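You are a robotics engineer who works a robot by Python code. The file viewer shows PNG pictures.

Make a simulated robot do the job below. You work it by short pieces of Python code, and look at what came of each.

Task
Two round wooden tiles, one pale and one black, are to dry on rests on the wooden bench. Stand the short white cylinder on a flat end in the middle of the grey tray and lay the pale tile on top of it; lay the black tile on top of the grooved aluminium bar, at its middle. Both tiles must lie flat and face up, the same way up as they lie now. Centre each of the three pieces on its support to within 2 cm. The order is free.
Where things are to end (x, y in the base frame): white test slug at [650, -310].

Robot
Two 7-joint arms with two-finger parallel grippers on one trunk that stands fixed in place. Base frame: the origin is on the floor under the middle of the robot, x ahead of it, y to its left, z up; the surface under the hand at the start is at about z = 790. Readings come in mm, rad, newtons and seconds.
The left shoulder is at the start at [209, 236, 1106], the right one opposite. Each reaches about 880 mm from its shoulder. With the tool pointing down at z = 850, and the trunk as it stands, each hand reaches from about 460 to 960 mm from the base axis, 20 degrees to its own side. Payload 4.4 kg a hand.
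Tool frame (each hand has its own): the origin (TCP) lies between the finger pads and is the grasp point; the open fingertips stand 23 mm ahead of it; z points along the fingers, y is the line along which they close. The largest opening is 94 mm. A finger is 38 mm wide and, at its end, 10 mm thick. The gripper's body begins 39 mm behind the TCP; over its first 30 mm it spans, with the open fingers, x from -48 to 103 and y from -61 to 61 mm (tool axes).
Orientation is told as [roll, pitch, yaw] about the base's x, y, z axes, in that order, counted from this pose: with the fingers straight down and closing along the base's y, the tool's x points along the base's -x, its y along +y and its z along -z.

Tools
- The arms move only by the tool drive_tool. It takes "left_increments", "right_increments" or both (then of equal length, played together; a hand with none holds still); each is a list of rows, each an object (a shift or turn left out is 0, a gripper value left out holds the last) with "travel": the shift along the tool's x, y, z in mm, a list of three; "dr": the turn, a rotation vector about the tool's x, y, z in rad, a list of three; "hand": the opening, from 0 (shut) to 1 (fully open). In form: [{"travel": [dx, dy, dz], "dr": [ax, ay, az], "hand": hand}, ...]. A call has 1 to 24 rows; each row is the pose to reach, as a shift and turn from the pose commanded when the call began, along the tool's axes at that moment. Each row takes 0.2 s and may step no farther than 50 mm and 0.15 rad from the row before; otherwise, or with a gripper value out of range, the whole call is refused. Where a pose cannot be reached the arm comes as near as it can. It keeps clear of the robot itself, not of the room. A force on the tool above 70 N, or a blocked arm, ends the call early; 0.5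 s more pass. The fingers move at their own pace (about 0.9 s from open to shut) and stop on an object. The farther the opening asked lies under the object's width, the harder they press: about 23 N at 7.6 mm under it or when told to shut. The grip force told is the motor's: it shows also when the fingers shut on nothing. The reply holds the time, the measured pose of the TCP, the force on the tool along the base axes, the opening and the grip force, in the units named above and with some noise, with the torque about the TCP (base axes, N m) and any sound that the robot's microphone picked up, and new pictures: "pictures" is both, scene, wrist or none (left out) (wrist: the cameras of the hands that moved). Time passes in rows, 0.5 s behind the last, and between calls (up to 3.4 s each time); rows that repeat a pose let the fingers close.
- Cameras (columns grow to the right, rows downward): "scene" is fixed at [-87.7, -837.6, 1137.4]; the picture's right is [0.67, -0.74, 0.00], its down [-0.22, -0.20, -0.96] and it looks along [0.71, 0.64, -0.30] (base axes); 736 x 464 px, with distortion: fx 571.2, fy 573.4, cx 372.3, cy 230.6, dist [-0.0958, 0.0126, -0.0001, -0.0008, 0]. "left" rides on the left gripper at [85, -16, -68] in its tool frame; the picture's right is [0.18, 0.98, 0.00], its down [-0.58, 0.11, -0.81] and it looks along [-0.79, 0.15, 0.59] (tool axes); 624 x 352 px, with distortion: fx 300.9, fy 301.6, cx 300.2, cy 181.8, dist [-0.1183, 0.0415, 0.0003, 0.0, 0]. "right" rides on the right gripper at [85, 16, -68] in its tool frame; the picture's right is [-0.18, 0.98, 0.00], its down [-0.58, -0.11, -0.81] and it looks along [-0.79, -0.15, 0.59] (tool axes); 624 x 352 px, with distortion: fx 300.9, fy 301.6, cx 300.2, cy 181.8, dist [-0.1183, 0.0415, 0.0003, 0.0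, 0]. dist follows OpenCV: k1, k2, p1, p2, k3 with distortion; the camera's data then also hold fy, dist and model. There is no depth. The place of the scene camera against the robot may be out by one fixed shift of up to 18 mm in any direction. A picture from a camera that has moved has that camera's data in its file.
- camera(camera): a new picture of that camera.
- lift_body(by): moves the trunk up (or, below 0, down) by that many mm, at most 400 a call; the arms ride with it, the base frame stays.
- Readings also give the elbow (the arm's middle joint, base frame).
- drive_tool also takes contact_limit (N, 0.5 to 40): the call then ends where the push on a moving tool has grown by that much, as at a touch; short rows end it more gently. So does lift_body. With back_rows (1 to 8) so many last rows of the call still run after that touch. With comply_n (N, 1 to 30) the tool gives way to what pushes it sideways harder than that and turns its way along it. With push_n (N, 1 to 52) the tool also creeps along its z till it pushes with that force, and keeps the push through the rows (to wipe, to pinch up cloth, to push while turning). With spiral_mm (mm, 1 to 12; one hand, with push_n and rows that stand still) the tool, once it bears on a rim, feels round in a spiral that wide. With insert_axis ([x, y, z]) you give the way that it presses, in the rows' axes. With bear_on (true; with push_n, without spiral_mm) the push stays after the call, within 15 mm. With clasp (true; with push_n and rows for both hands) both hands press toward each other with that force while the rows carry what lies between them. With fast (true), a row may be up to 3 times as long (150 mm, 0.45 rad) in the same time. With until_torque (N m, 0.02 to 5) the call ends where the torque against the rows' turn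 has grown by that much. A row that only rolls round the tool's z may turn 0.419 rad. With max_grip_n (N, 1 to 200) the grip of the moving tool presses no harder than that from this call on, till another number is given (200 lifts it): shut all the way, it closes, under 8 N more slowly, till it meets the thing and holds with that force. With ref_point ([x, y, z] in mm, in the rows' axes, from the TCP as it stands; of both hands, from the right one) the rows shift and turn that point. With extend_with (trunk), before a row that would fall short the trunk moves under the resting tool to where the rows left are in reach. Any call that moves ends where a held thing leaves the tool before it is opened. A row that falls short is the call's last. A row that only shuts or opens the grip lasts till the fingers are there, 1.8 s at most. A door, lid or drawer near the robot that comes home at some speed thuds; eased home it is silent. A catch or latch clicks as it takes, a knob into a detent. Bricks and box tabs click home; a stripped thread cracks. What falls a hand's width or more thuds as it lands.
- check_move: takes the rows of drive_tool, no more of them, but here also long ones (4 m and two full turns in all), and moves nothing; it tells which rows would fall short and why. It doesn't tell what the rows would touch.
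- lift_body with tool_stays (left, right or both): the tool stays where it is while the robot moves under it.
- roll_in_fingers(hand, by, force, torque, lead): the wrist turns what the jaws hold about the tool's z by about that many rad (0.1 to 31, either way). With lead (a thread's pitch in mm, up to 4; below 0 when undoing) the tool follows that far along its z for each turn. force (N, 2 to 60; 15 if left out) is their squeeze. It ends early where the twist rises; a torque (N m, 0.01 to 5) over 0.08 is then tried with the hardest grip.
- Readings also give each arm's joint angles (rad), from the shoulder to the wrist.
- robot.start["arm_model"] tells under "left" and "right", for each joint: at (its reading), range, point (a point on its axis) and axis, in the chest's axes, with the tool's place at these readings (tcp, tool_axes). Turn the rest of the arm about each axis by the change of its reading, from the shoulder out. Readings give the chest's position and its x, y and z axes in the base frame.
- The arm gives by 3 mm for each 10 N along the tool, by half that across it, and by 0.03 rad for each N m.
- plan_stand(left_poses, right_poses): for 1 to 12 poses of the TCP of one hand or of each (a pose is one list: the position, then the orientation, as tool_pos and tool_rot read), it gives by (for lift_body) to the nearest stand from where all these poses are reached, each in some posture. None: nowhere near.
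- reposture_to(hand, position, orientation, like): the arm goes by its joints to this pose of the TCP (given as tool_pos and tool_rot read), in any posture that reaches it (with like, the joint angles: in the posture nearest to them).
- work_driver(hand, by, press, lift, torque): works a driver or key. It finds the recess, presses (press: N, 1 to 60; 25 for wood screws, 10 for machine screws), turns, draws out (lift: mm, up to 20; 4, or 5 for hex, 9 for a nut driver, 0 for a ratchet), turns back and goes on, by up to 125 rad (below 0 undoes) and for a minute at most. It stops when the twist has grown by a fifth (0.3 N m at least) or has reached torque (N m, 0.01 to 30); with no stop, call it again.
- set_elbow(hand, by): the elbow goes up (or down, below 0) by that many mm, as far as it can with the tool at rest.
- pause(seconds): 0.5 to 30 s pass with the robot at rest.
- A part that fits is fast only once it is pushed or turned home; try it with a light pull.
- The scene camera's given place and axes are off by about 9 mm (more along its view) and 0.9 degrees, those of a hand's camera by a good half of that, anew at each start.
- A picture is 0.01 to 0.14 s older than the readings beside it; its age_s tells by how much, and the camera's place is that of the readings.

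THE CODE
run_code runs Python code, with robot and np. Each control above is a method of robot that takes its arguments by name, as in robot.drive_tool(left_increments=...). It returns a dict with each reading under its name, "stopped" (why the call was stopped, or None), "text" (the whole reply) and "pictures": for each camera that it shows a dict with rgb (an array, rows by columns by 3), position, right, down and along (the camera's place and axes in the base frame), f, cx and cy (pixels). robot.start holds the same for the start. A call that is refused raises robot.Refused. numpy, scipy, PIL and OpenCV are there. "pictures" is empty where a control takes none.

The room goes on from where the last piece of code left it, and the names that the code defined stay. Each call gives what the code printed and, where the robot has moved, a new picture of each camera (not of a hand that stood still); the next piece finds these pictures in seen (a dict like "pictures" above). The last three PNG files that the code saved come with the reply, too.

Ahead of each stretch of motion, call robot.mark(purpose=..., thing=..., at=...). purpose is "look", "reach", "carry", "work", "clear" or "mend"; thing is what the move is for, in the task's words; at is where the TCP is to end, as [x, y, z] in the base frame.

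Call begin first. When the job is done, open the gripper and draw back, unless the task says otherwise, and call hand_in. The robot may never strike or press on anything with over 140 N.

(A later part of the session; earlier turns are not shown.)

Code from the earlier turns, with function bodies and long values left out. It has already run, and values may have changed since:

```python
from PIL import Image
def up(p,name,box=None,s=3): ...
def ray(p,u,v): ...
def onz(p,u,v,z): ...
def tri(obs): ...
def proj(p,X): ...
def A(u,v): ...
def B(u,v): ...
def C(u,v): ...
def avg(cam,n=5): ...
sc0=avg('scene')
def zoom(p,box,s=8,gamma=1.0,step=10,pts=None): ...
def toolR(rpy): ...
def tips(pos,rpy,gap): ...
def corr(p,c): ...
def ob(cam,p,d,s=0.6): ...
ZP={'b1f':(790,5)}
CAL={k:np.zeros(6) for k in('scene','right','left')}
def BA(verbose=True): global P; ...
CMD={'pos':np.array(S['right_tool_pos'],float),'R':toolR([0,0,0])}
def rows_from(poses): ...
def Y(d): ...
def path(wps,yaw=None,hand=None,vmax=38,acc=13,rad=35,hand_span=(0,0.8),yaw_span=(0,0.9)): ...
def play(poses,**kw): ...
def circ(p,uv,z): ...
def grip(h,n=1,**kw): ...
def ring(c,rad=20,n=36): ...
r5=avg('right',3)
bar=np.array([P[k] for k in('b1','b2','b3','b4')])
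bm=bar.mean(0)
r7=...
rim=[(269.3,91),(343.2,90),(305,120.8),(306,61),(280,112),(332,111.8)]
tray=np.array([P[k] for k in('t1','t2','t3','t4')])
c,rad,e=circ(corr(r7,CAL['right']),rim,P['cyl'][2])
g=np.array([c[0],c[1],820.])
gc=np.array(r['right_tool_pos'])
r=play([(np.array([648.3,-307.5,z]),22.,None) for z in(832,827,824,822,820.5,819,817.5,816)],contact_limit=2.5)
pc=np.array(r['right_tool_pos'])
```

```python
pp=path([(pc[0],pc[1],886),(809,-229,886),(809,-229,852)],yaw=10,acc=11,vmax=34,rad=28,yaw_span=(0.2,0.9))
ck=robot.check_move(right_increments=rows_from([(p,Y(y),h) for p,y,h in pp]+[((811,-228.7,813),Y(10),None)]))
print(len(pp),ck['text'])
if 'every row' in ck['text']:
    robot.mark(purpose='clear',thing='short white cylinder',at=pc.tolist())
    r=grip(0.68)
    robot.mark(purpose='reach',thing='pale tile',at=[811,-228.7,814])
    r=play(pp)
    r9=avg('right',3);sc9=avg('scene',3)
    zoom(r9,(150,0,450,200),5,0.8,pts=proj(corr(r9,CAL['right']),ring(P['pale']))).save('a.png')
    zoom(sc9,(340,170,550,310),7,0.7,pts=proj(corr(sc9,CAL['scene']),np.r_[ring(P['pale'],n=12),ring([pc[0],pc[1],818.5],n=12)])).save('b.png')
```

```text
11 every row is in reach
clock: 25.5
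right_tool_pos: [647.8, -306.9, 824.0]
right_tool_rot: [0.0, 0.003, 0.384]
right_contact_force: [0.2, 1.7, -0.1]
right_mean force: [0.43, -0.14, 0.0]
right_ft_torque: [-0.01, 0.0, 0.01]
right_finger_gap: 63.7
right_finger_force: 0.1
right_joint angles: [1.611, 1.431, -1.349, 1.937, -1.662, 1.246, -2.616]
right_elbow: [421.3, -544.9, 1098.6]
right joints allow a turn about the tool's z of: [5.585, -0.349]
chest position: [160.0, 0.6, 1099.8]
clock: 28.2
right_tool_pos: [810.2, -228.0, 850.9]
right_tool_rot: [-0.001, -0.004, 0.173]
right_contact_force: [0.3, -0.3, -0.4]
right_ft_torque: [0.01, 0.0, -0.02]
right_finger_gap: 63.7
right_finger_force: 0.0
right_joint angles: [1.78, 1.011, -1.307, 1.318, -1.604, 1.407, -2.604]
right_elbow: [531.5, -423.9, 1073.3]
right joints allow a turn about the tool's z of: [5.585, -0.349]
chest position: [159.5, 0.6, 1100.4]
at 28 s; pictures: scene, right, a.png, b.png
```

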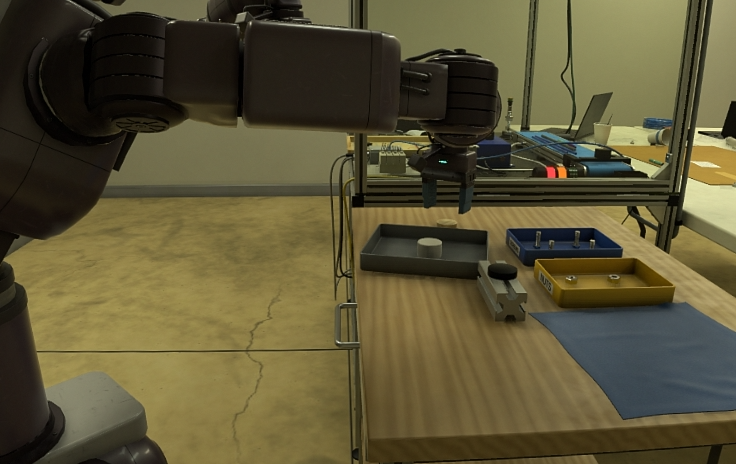

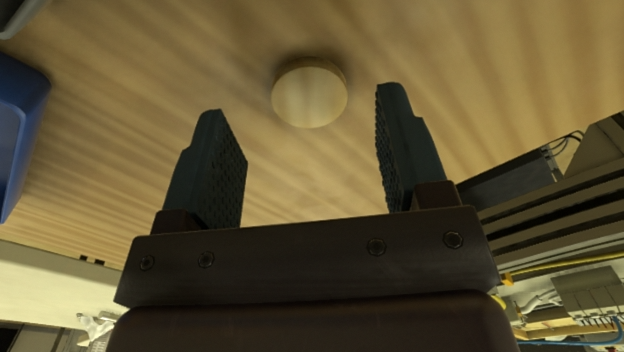

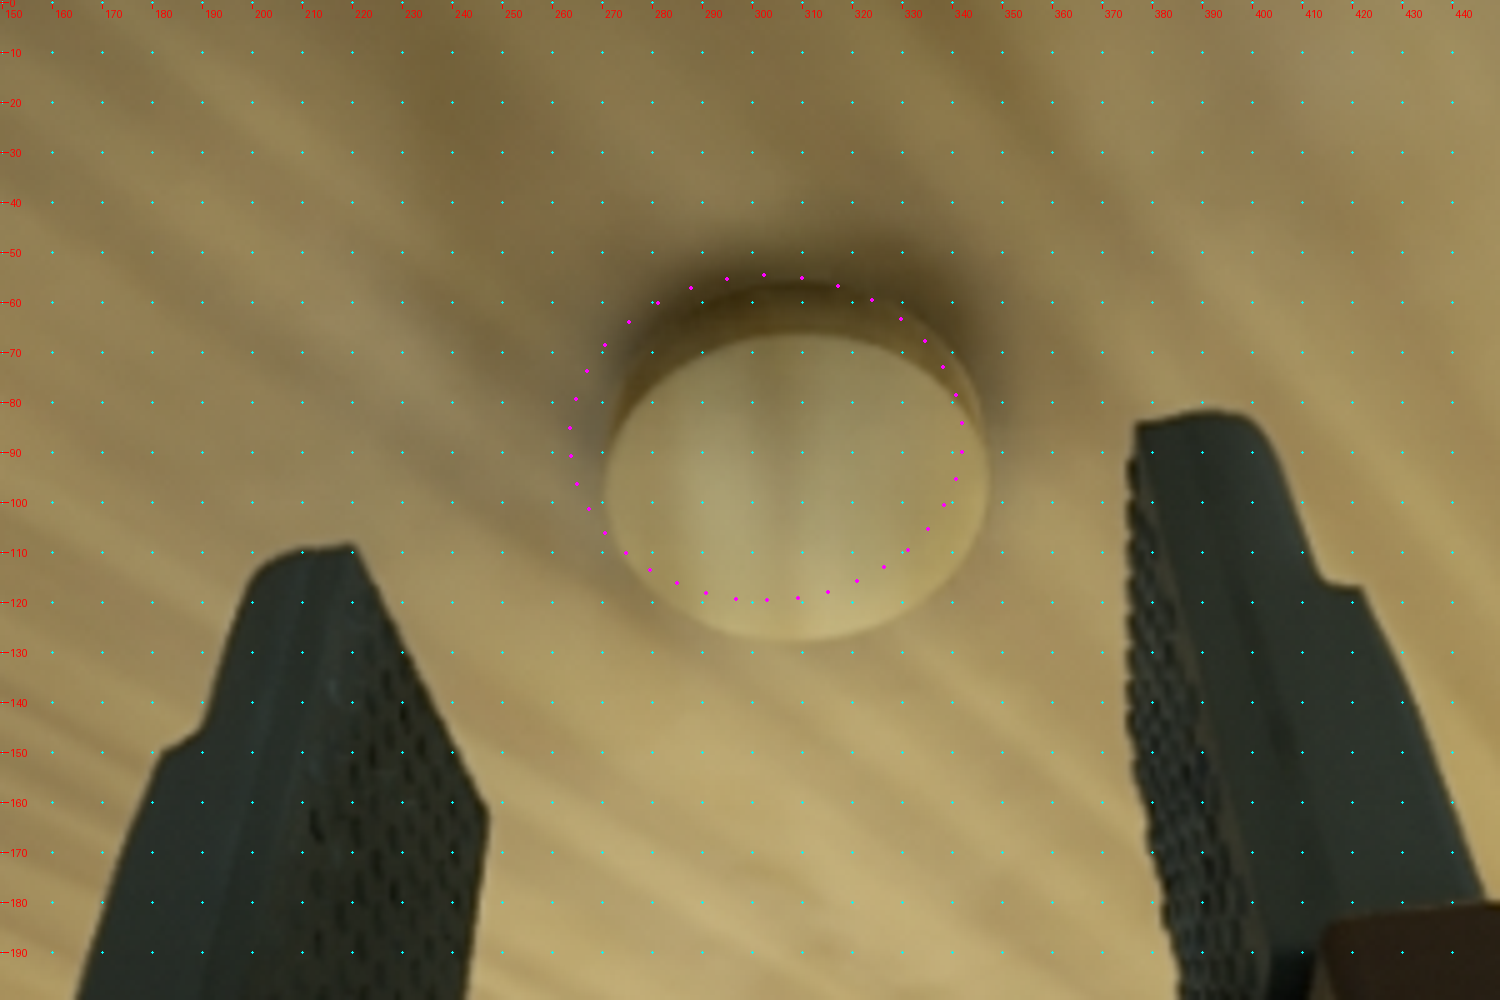

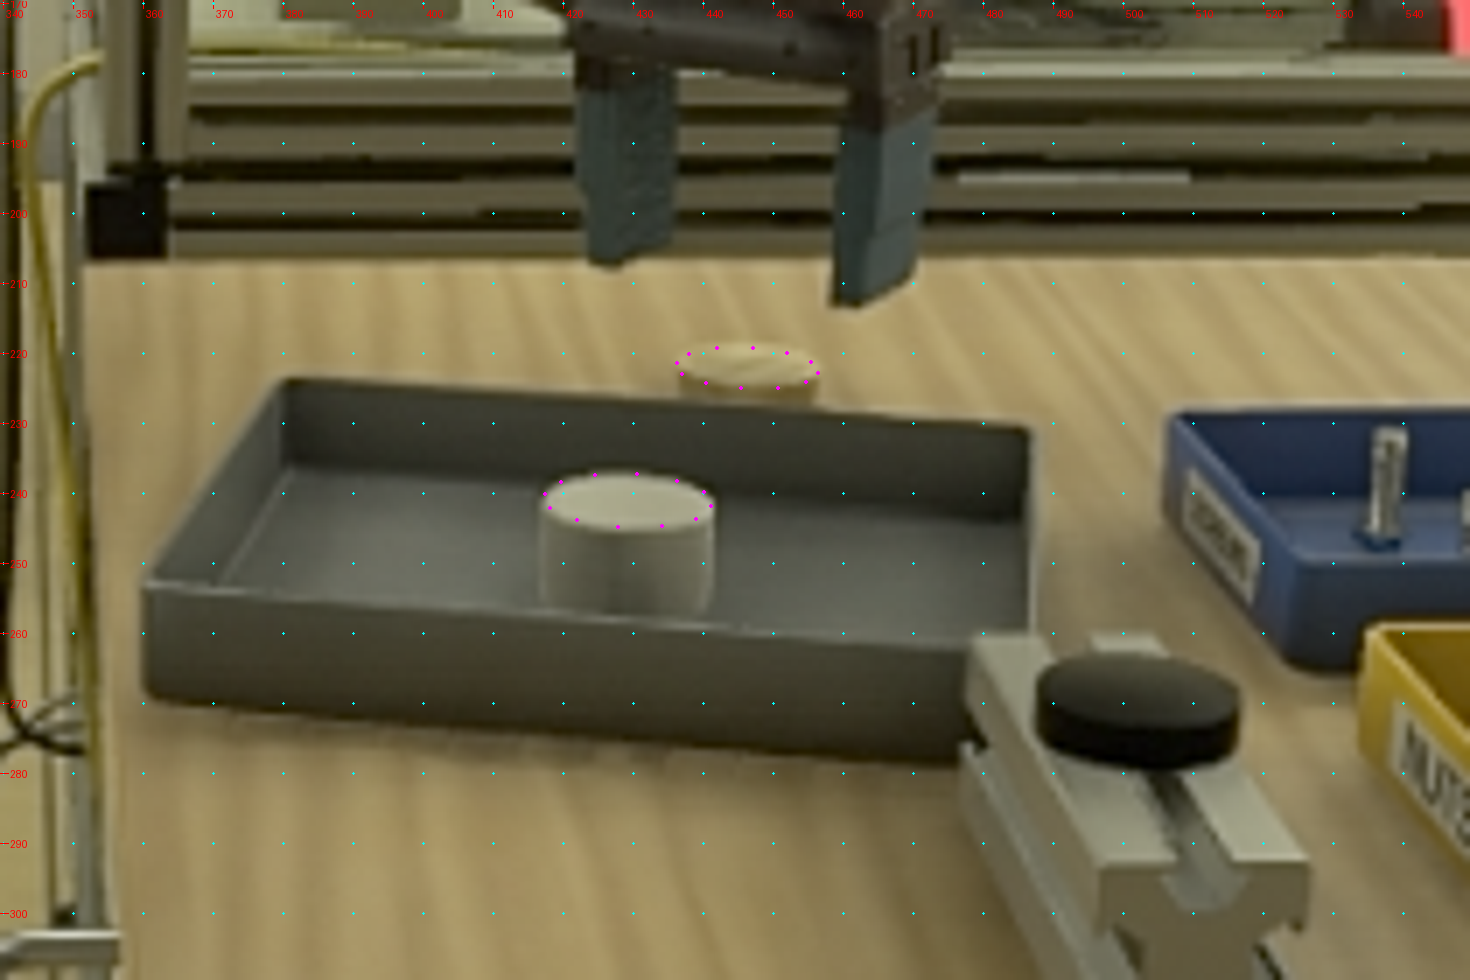

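```python
rim=[(270.4,98),(347.8,96),(308,127.9),(309,66.2),(283,120),(336,118.5),(285,74.3),(335,73.5)]
for z in(797,799.4,801): print(circ(corr(r9,CAL['right']),rim,z))
c,rad,e=circ(corr(r9,CAL['right']),rim,799)
print(tri([(corr(r9,CAL['right']),*proj(corr(r9,CAL['right']),c)[0]),(corr(sc9,CAL['scene']),446.4,221.6)]))
CMD['pos']=np.array(r['right_tool_pos'],float)
g=np.array([c[0],c[1],814.3])
robot.mark(purpose='reach',thing='pale tile',at=g.tolist())
r=play(path([(g[0],g[1],832),g],acc=6,vmax=5,rad=8),contact_limit=4)
q=avg('right',2)
zoom(q,(150,40,450,230),4,0.7,pts=proj(corr(q,CAL['right']),ring(c))).save('a.png')
```

```text
(array([ 819.257, -225.243,  797.   ]), np.float64(20.522766055988324), np.float64(0.30791211200591917))
(array([ 817.358, -225.312,  799.4  ]), np.float64(20.14436618552276), np.float64(0.3022348118349285))
(array([ 816.092, -225.358,  801.   ]), np.float64(19.892099605227305), np.float64(0.29844994507841704))
(array([ 817.7, -225. ,  798.4]), [0.5, 0.5])
clock: 30.4
right_tool_pos: [817.0, -225.9, 815.2]
right_tool_rot: [-0.001, -0.004, 0.173]
right_contact_force: [0.3, 0.1, -1.2]
right_ft_torque: [-0.04, 0.0, -0.04]
right_finger_gap: 63.7
right_finger_force: 0.1
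right_joint angles: [1.744, 0.962, -1.321, 1.251, -1.63, 1.358, -2.628]
right_elbow: [531.8, -416.0, 1053.7]
right joints allow a turn about the tool's z of: [5.585, -0.349]
chest position: [159.5, 0.6, 1100.4]
at 30 s; pictures: scene, right, a.png
```

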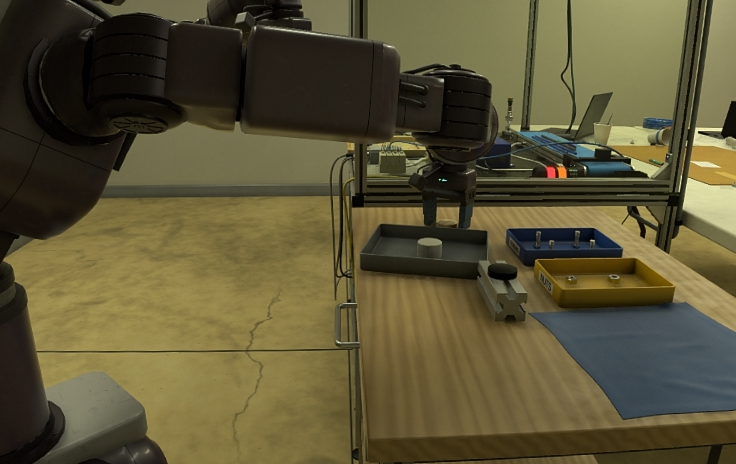

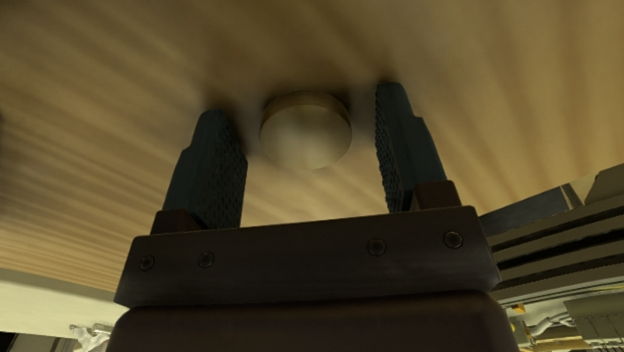

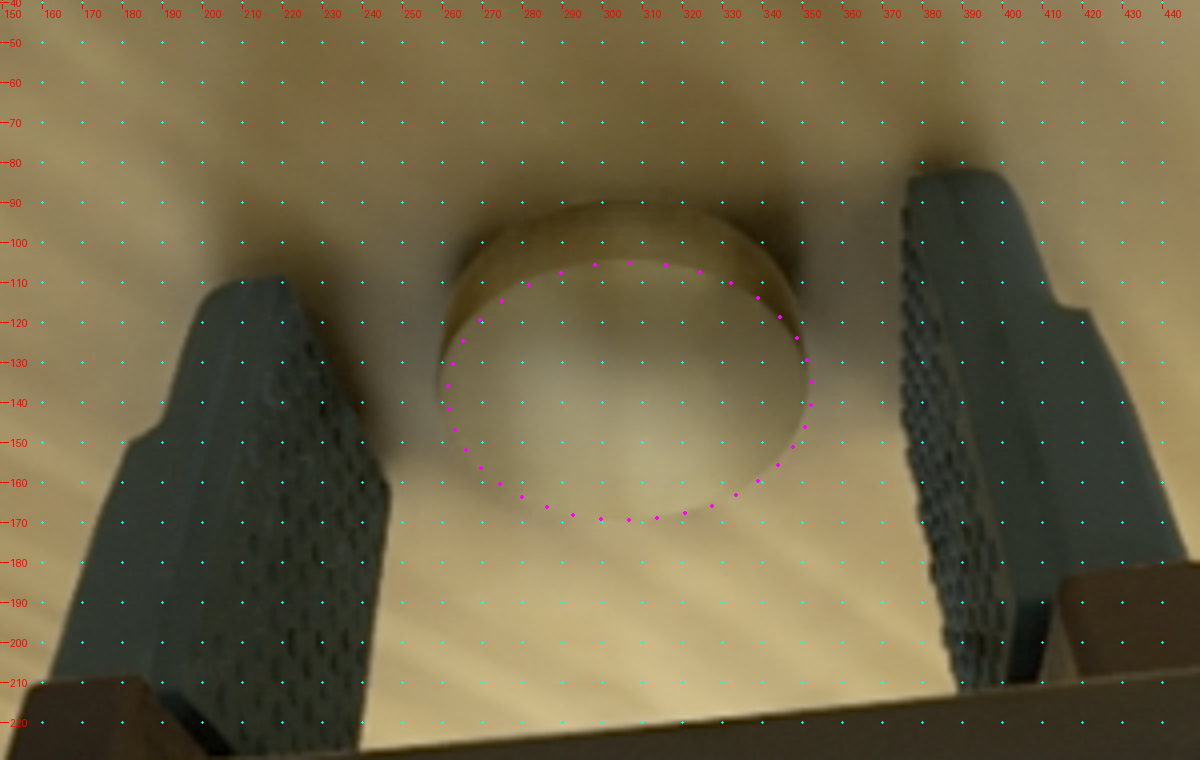

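```python
r=grip(0.0);gp=np.array(r['right_tool_pos'])
if 35<r['right_finger_gap']<44:
    CMD['pos']=gp.copy()
    robot.mark(purpose='carry',thing='pale tile',at=[pc[0],pc[1],844.5])
    r=play(path([(gp[0],gp[1],884),(pc[0],pc[1],884),(pc[0],pc[1],860)],acc=11,vmax=34,rad=32))
    r10=avg('right',3);sc10=avg('scene',3)
    ct=np.array([pc[0],pc[1],818.5])
    zoom(r10,(150,10,450,210),5,0.7,pts=proj(corr(r10,CAL['right']),ring(ct))).save('a.png')
    zoom(sc10,(380,190,490,280),10,0.7,pts=proj(corr(sc10,CAL['scene']),ring(ct,n=12))).save('b.png')
```

```text
clock: 31.8
right_tool_pos: [817.0, -225.9, 814.7]
right_tool_rot: [-0.001, -0.004, 0.173]
right_contact_force: [-0.2, -0.2, 0.5]
right_mean force: [0.12, 0.12, -0.05]
right_ft_torque: [-0.01, -0.04, 0.01]
right_finger_gap: 40.1
right_finger_force: 22.8
right_joint angles: [1.742, 0.96, -1.321, 1.251, -1.63, 1.358, -2.628]
right_elbow: [534.3, -414.6, 1049.6]
right joints allow a turn about the tool's z of: [5.585, -0.349]
chest position: [159.5, 0.6, 1100.4]
clock: 34.4
right_tool_pos: [646.8, -305.9, 859.8]
right_tool_rot: [-0.001, -0.004, 0.173]
right_contact_force: [-0.4, -0.2, -0.1]
right_ft_torque: [0.0, 0.0, -0.02]
right_finger_gap: 40.1
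right_finger_force: 22.9
right_joint angles: [1.628, 1.466, -1.286, 1.969, -1.618, 1.309, -2.409]
right_elbow: [412.4, -550.3, 1113.4]
right joints allow a turn about the tool's z of: [5.411, -0.524]
chest position: [159.2, -0.6, 1100.4]
at 34 s; pictures: scene, right, a.png, b.png
```

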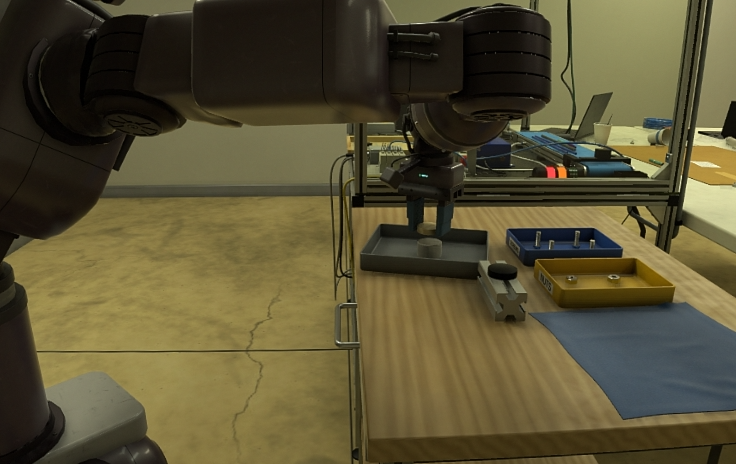

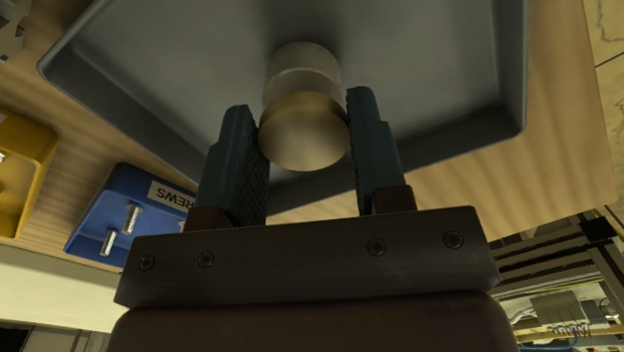

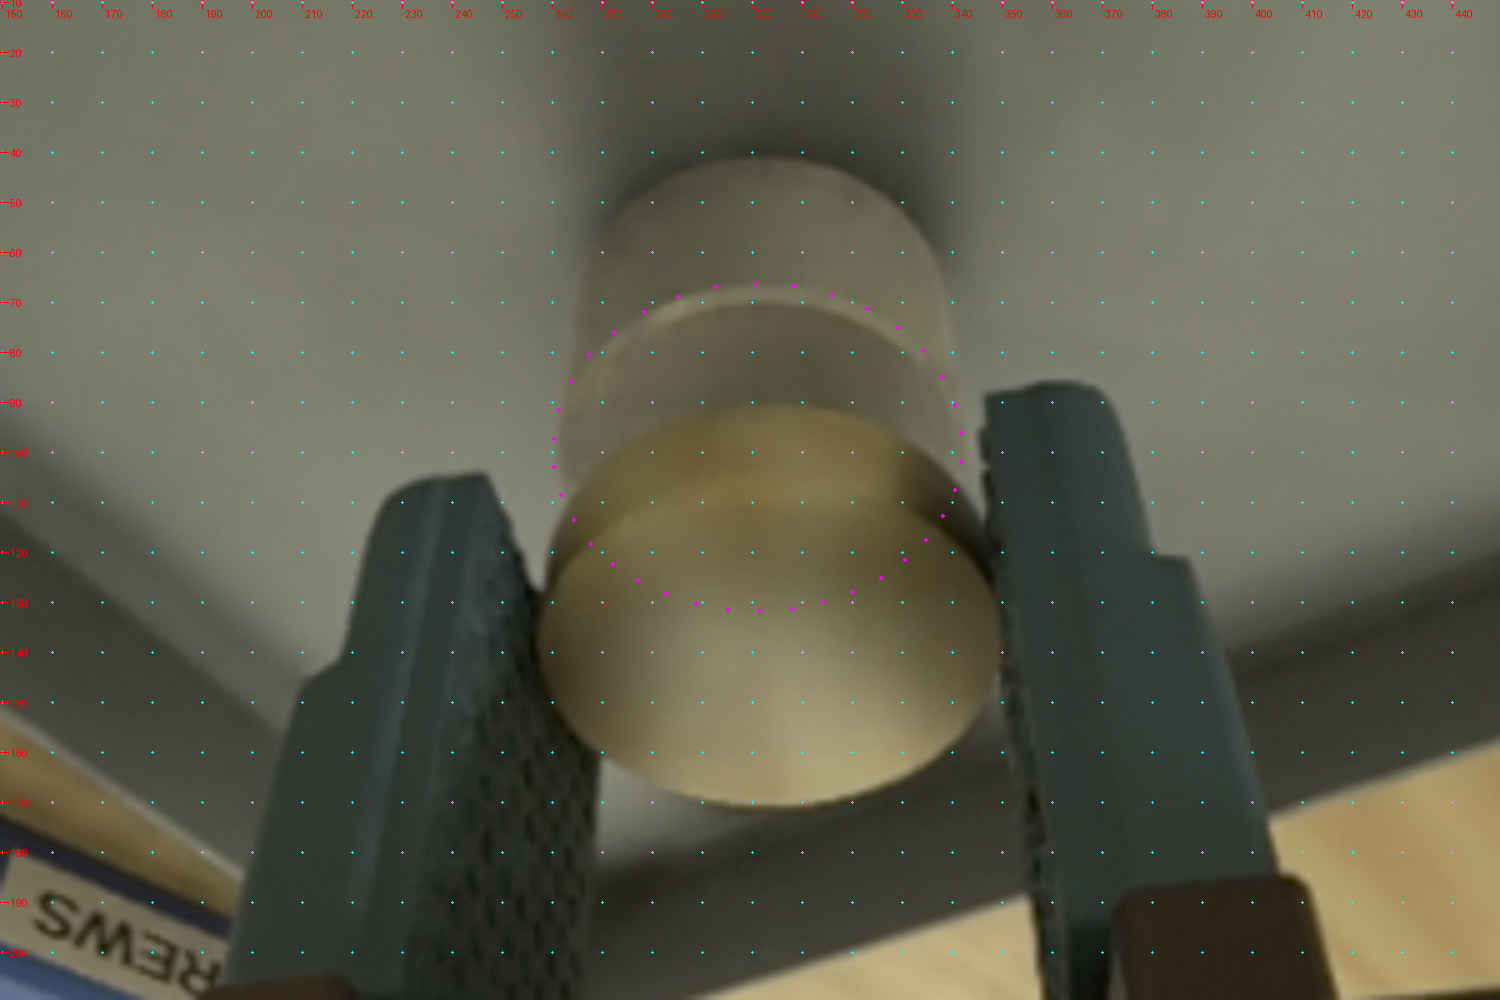

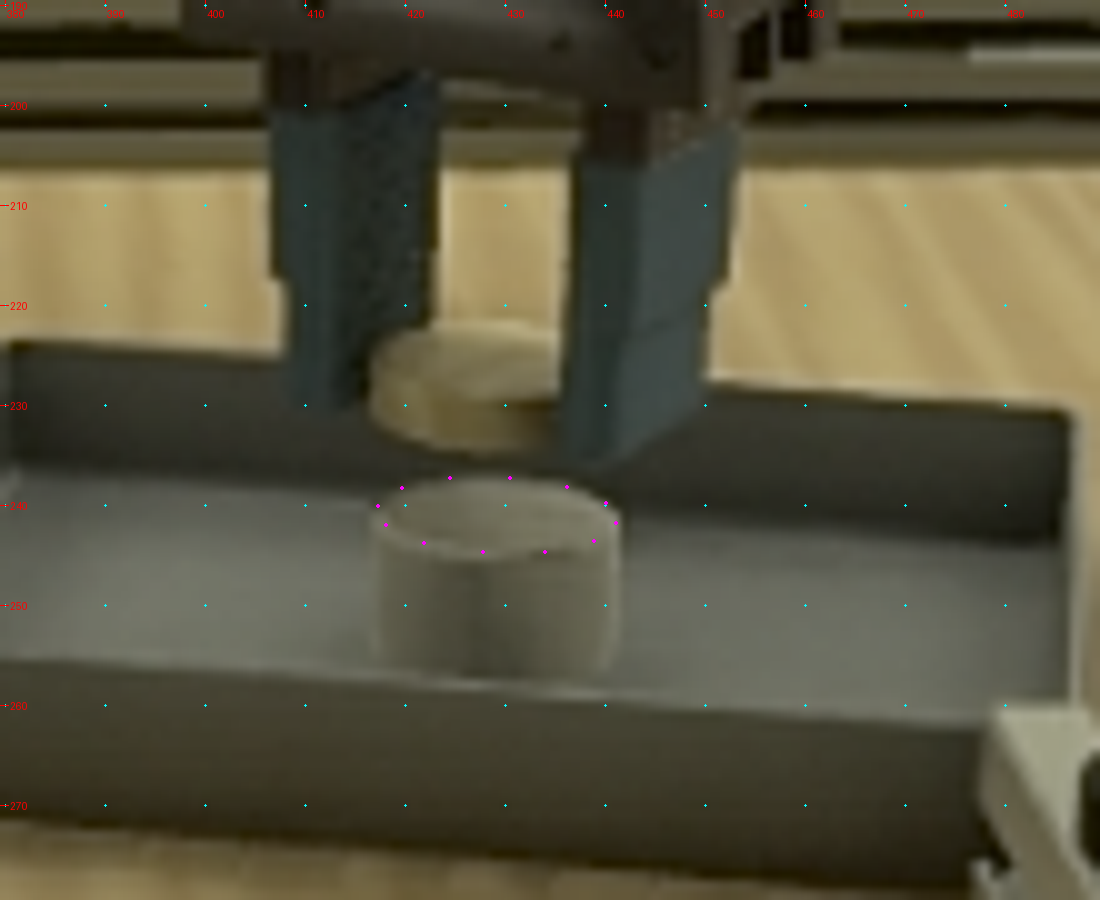

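```python
CMD['pos']=np.array(r['right_tool_pos'],float)
robot.mark(purpose='carry',thing='pale tile',at=[647.7,-306.5,844.5])
r=play([(np.array([647.7,-306.5,z]),10.,None) for z in(856,851,848,846,844.5,843,841.5,840)],contact_limit=2.5)
sc11=avg('scene',3)
zoom(sc11,(380,190,490,280),10,0.7).save('b.png')
```

```text
clock: 36.5
right_tool_pos: [648.3, -306.6, 843.3]
right_tool_rot: [-0.001, -0.004, 0.173]
right_contact_force: [0.6, 0.2, -0.5]
right_ft_torque: [0.0, 0.0, 0.02]
right_finger_gap: 40.1
right_finger_force: 22.4
right_joint angles: [1.639, 1.459, -1.33, 1.958, -1.635, 1.274, -2.407]
right_elbow: [420.8, -547.3, 1107.6]
right joints allow a turn about the tool's z of: [5.411, -0.524]
chest position: [160.1, -0.1, 1098.0]
stopped in row 8 (right hand): the force on the tool changed by as much as was asked; the commanded pose now lies on the row's line, as far along as the tool got
at 37 s; pictures: scene, right, b.png
```

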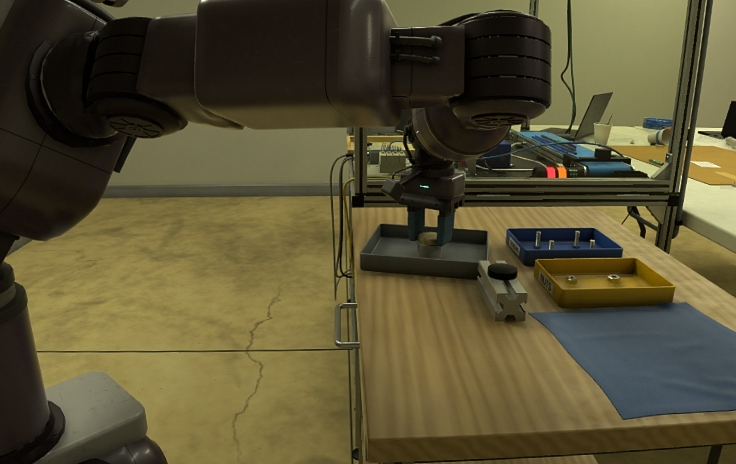

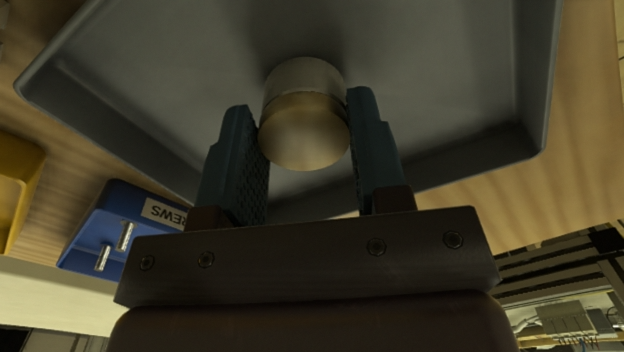

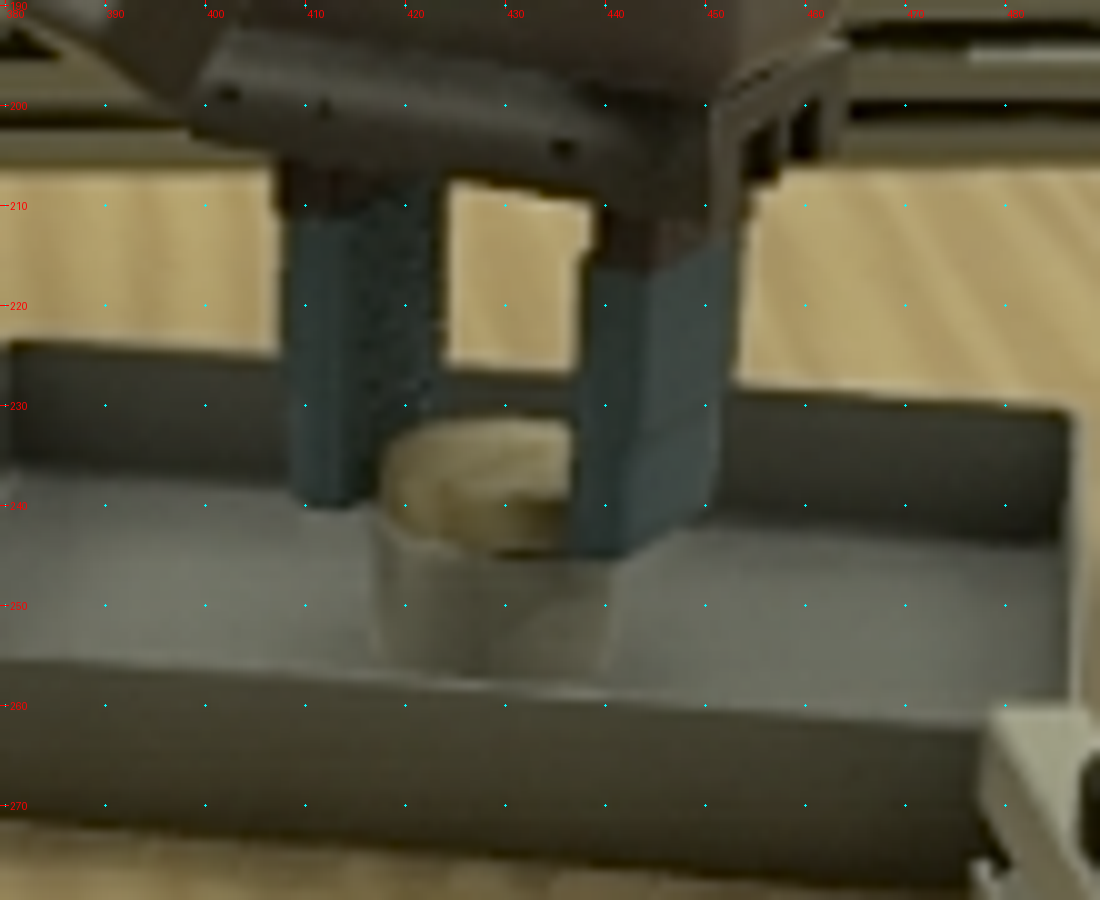

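```python
p0=CMD['pos'].copy()
robot.mark(purpose='clear',thing='pale tile',at=[585,-335,990])
r=grip(0.75)
r=play(path([(p0[0],p0[1],915),(585,-335,990)],hand=1.0,acc=11,vmax=34,rad=30))
rF=avg('right',3);scF=avg('scene',5)
zoom(rF,(50,0,560,230),3,0.7,step=20,pts=proj(corr(rF,CAL['right']),np.r_[tray,ring([648,-306.5,828.5],n=16)])).save('a.png')
zoom(scF,(340,195,690,335),5,0.7,pts=proj(corr(scF,CAL['scene']),np.r_[tray,bar,ring([648,-306.5,828.5],n=12),ring(bm+[0,0,11],n=12)])).save('b.png')
d=np.abs(scF['rgb']-sc0['rgb']).max(2)
Image.fromarray(np.clip(d*4,0,255).astype(np.uint8)).resize((1472,928)).save('c.png')
```

```text
clock: 37.5
right_tool_pos: [648.4, -306.6, 843.3]
right_tool_rot: [-0.001, -0.004, 0.173]
right_contact_force: [-0.4, -0.9, -0.3]
right_mean force: [0.18, 0.1, 0.04]
right_ft_torque: [0.01, -0.01, 0.0]
right_finger_gap: 70.9
right_finger_force: 0.0
right_joint angles: [1.639, 1.459, -1.33, 1.958, -1.635, 1.274, -2.407]
right_elbow: [420.8, -547.3, 1107.6]
right joints allow a turn about the tool's z of: [5.411, -0.524]
chest position: [160.1, -0.1, 1098.0]
clock: 39.6
right_tool_pos: [585.4, -335.8, 990.1]
right_tool_rot: [0.0, 0.003, 0.172]
right_contact_force: [-0.4, 0.3, 0.5]
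right_ft_torque: [0.06, 0.01, -0.02]
right_finger_gap: 93.0
right_finger_force: 0.0
right_joint angles: [1.765, 1.742, -1.155, 2.171, -1.375, 1.478, -2.442]
right_elbow: [340.8, -581.7, 1177.7]
right joints allow a turn about the tool's z of: [5.411, -0.524]
chest position: [160.3, -0.1, 1097.9]
at 40 s; pictures: scene, right, a.png, b.png, c.png
```

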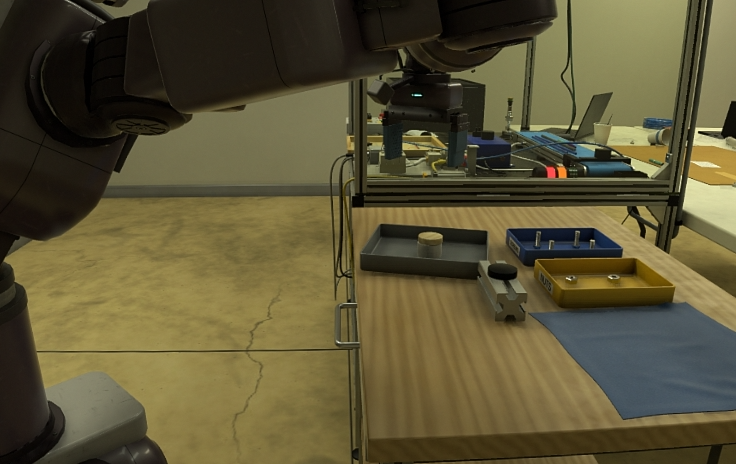

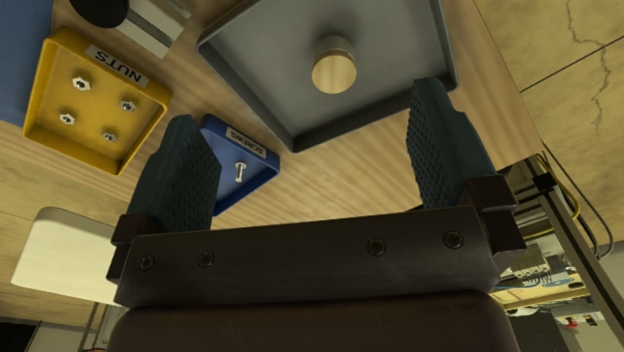

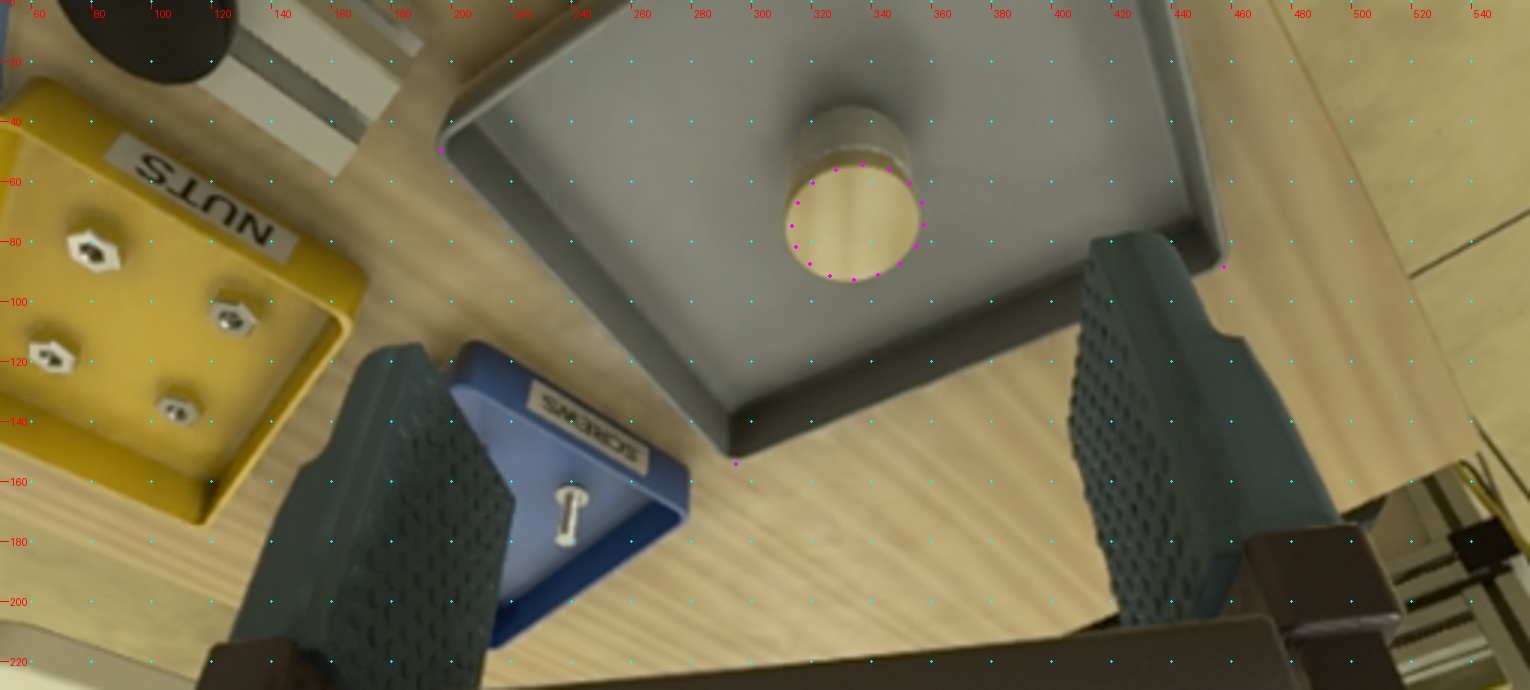

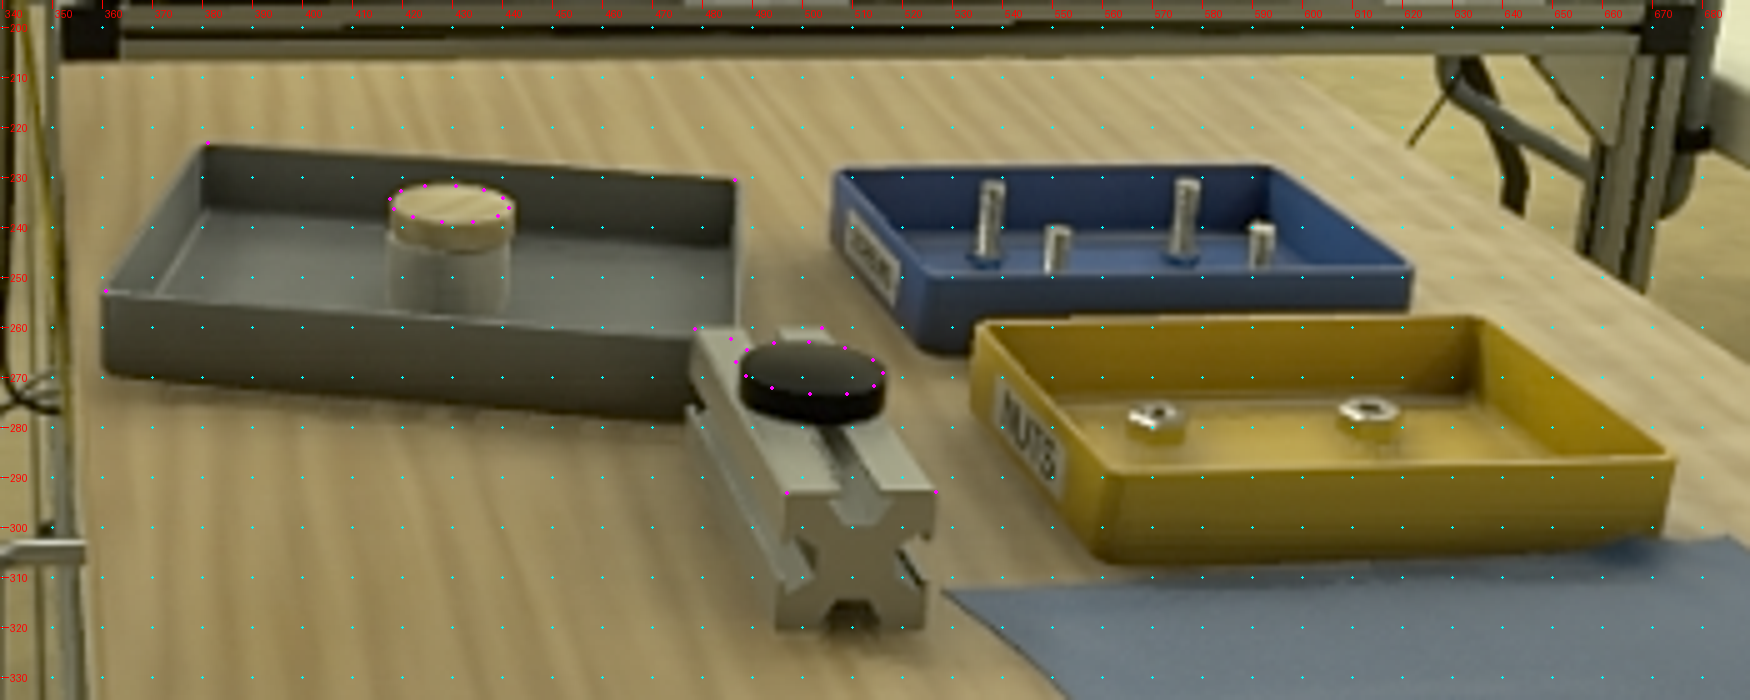

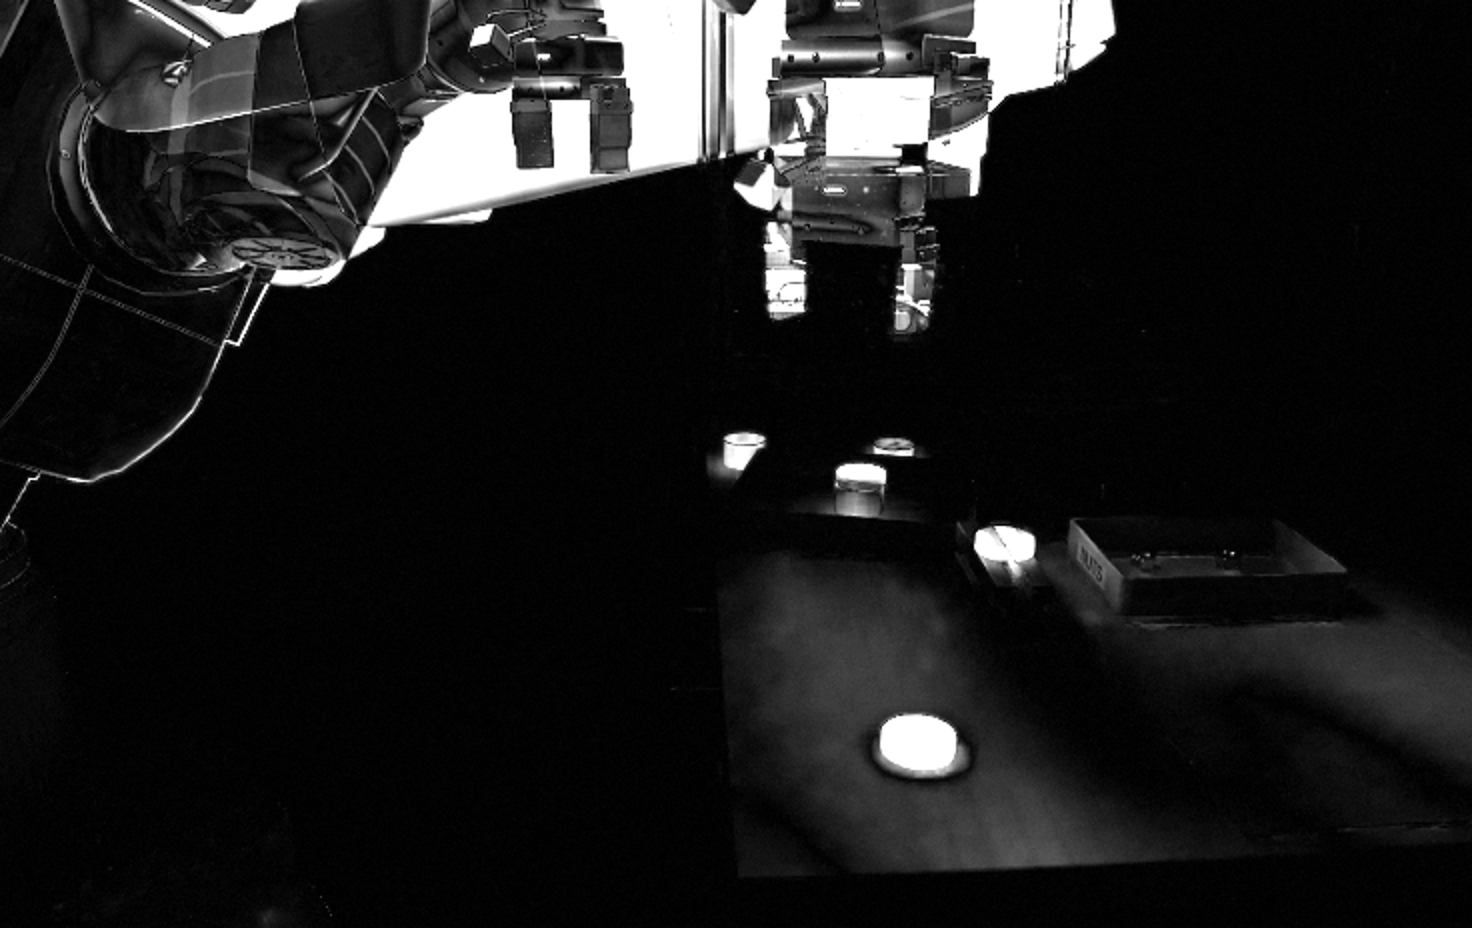

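Request:
hand_in()

```text
Handed in.
```

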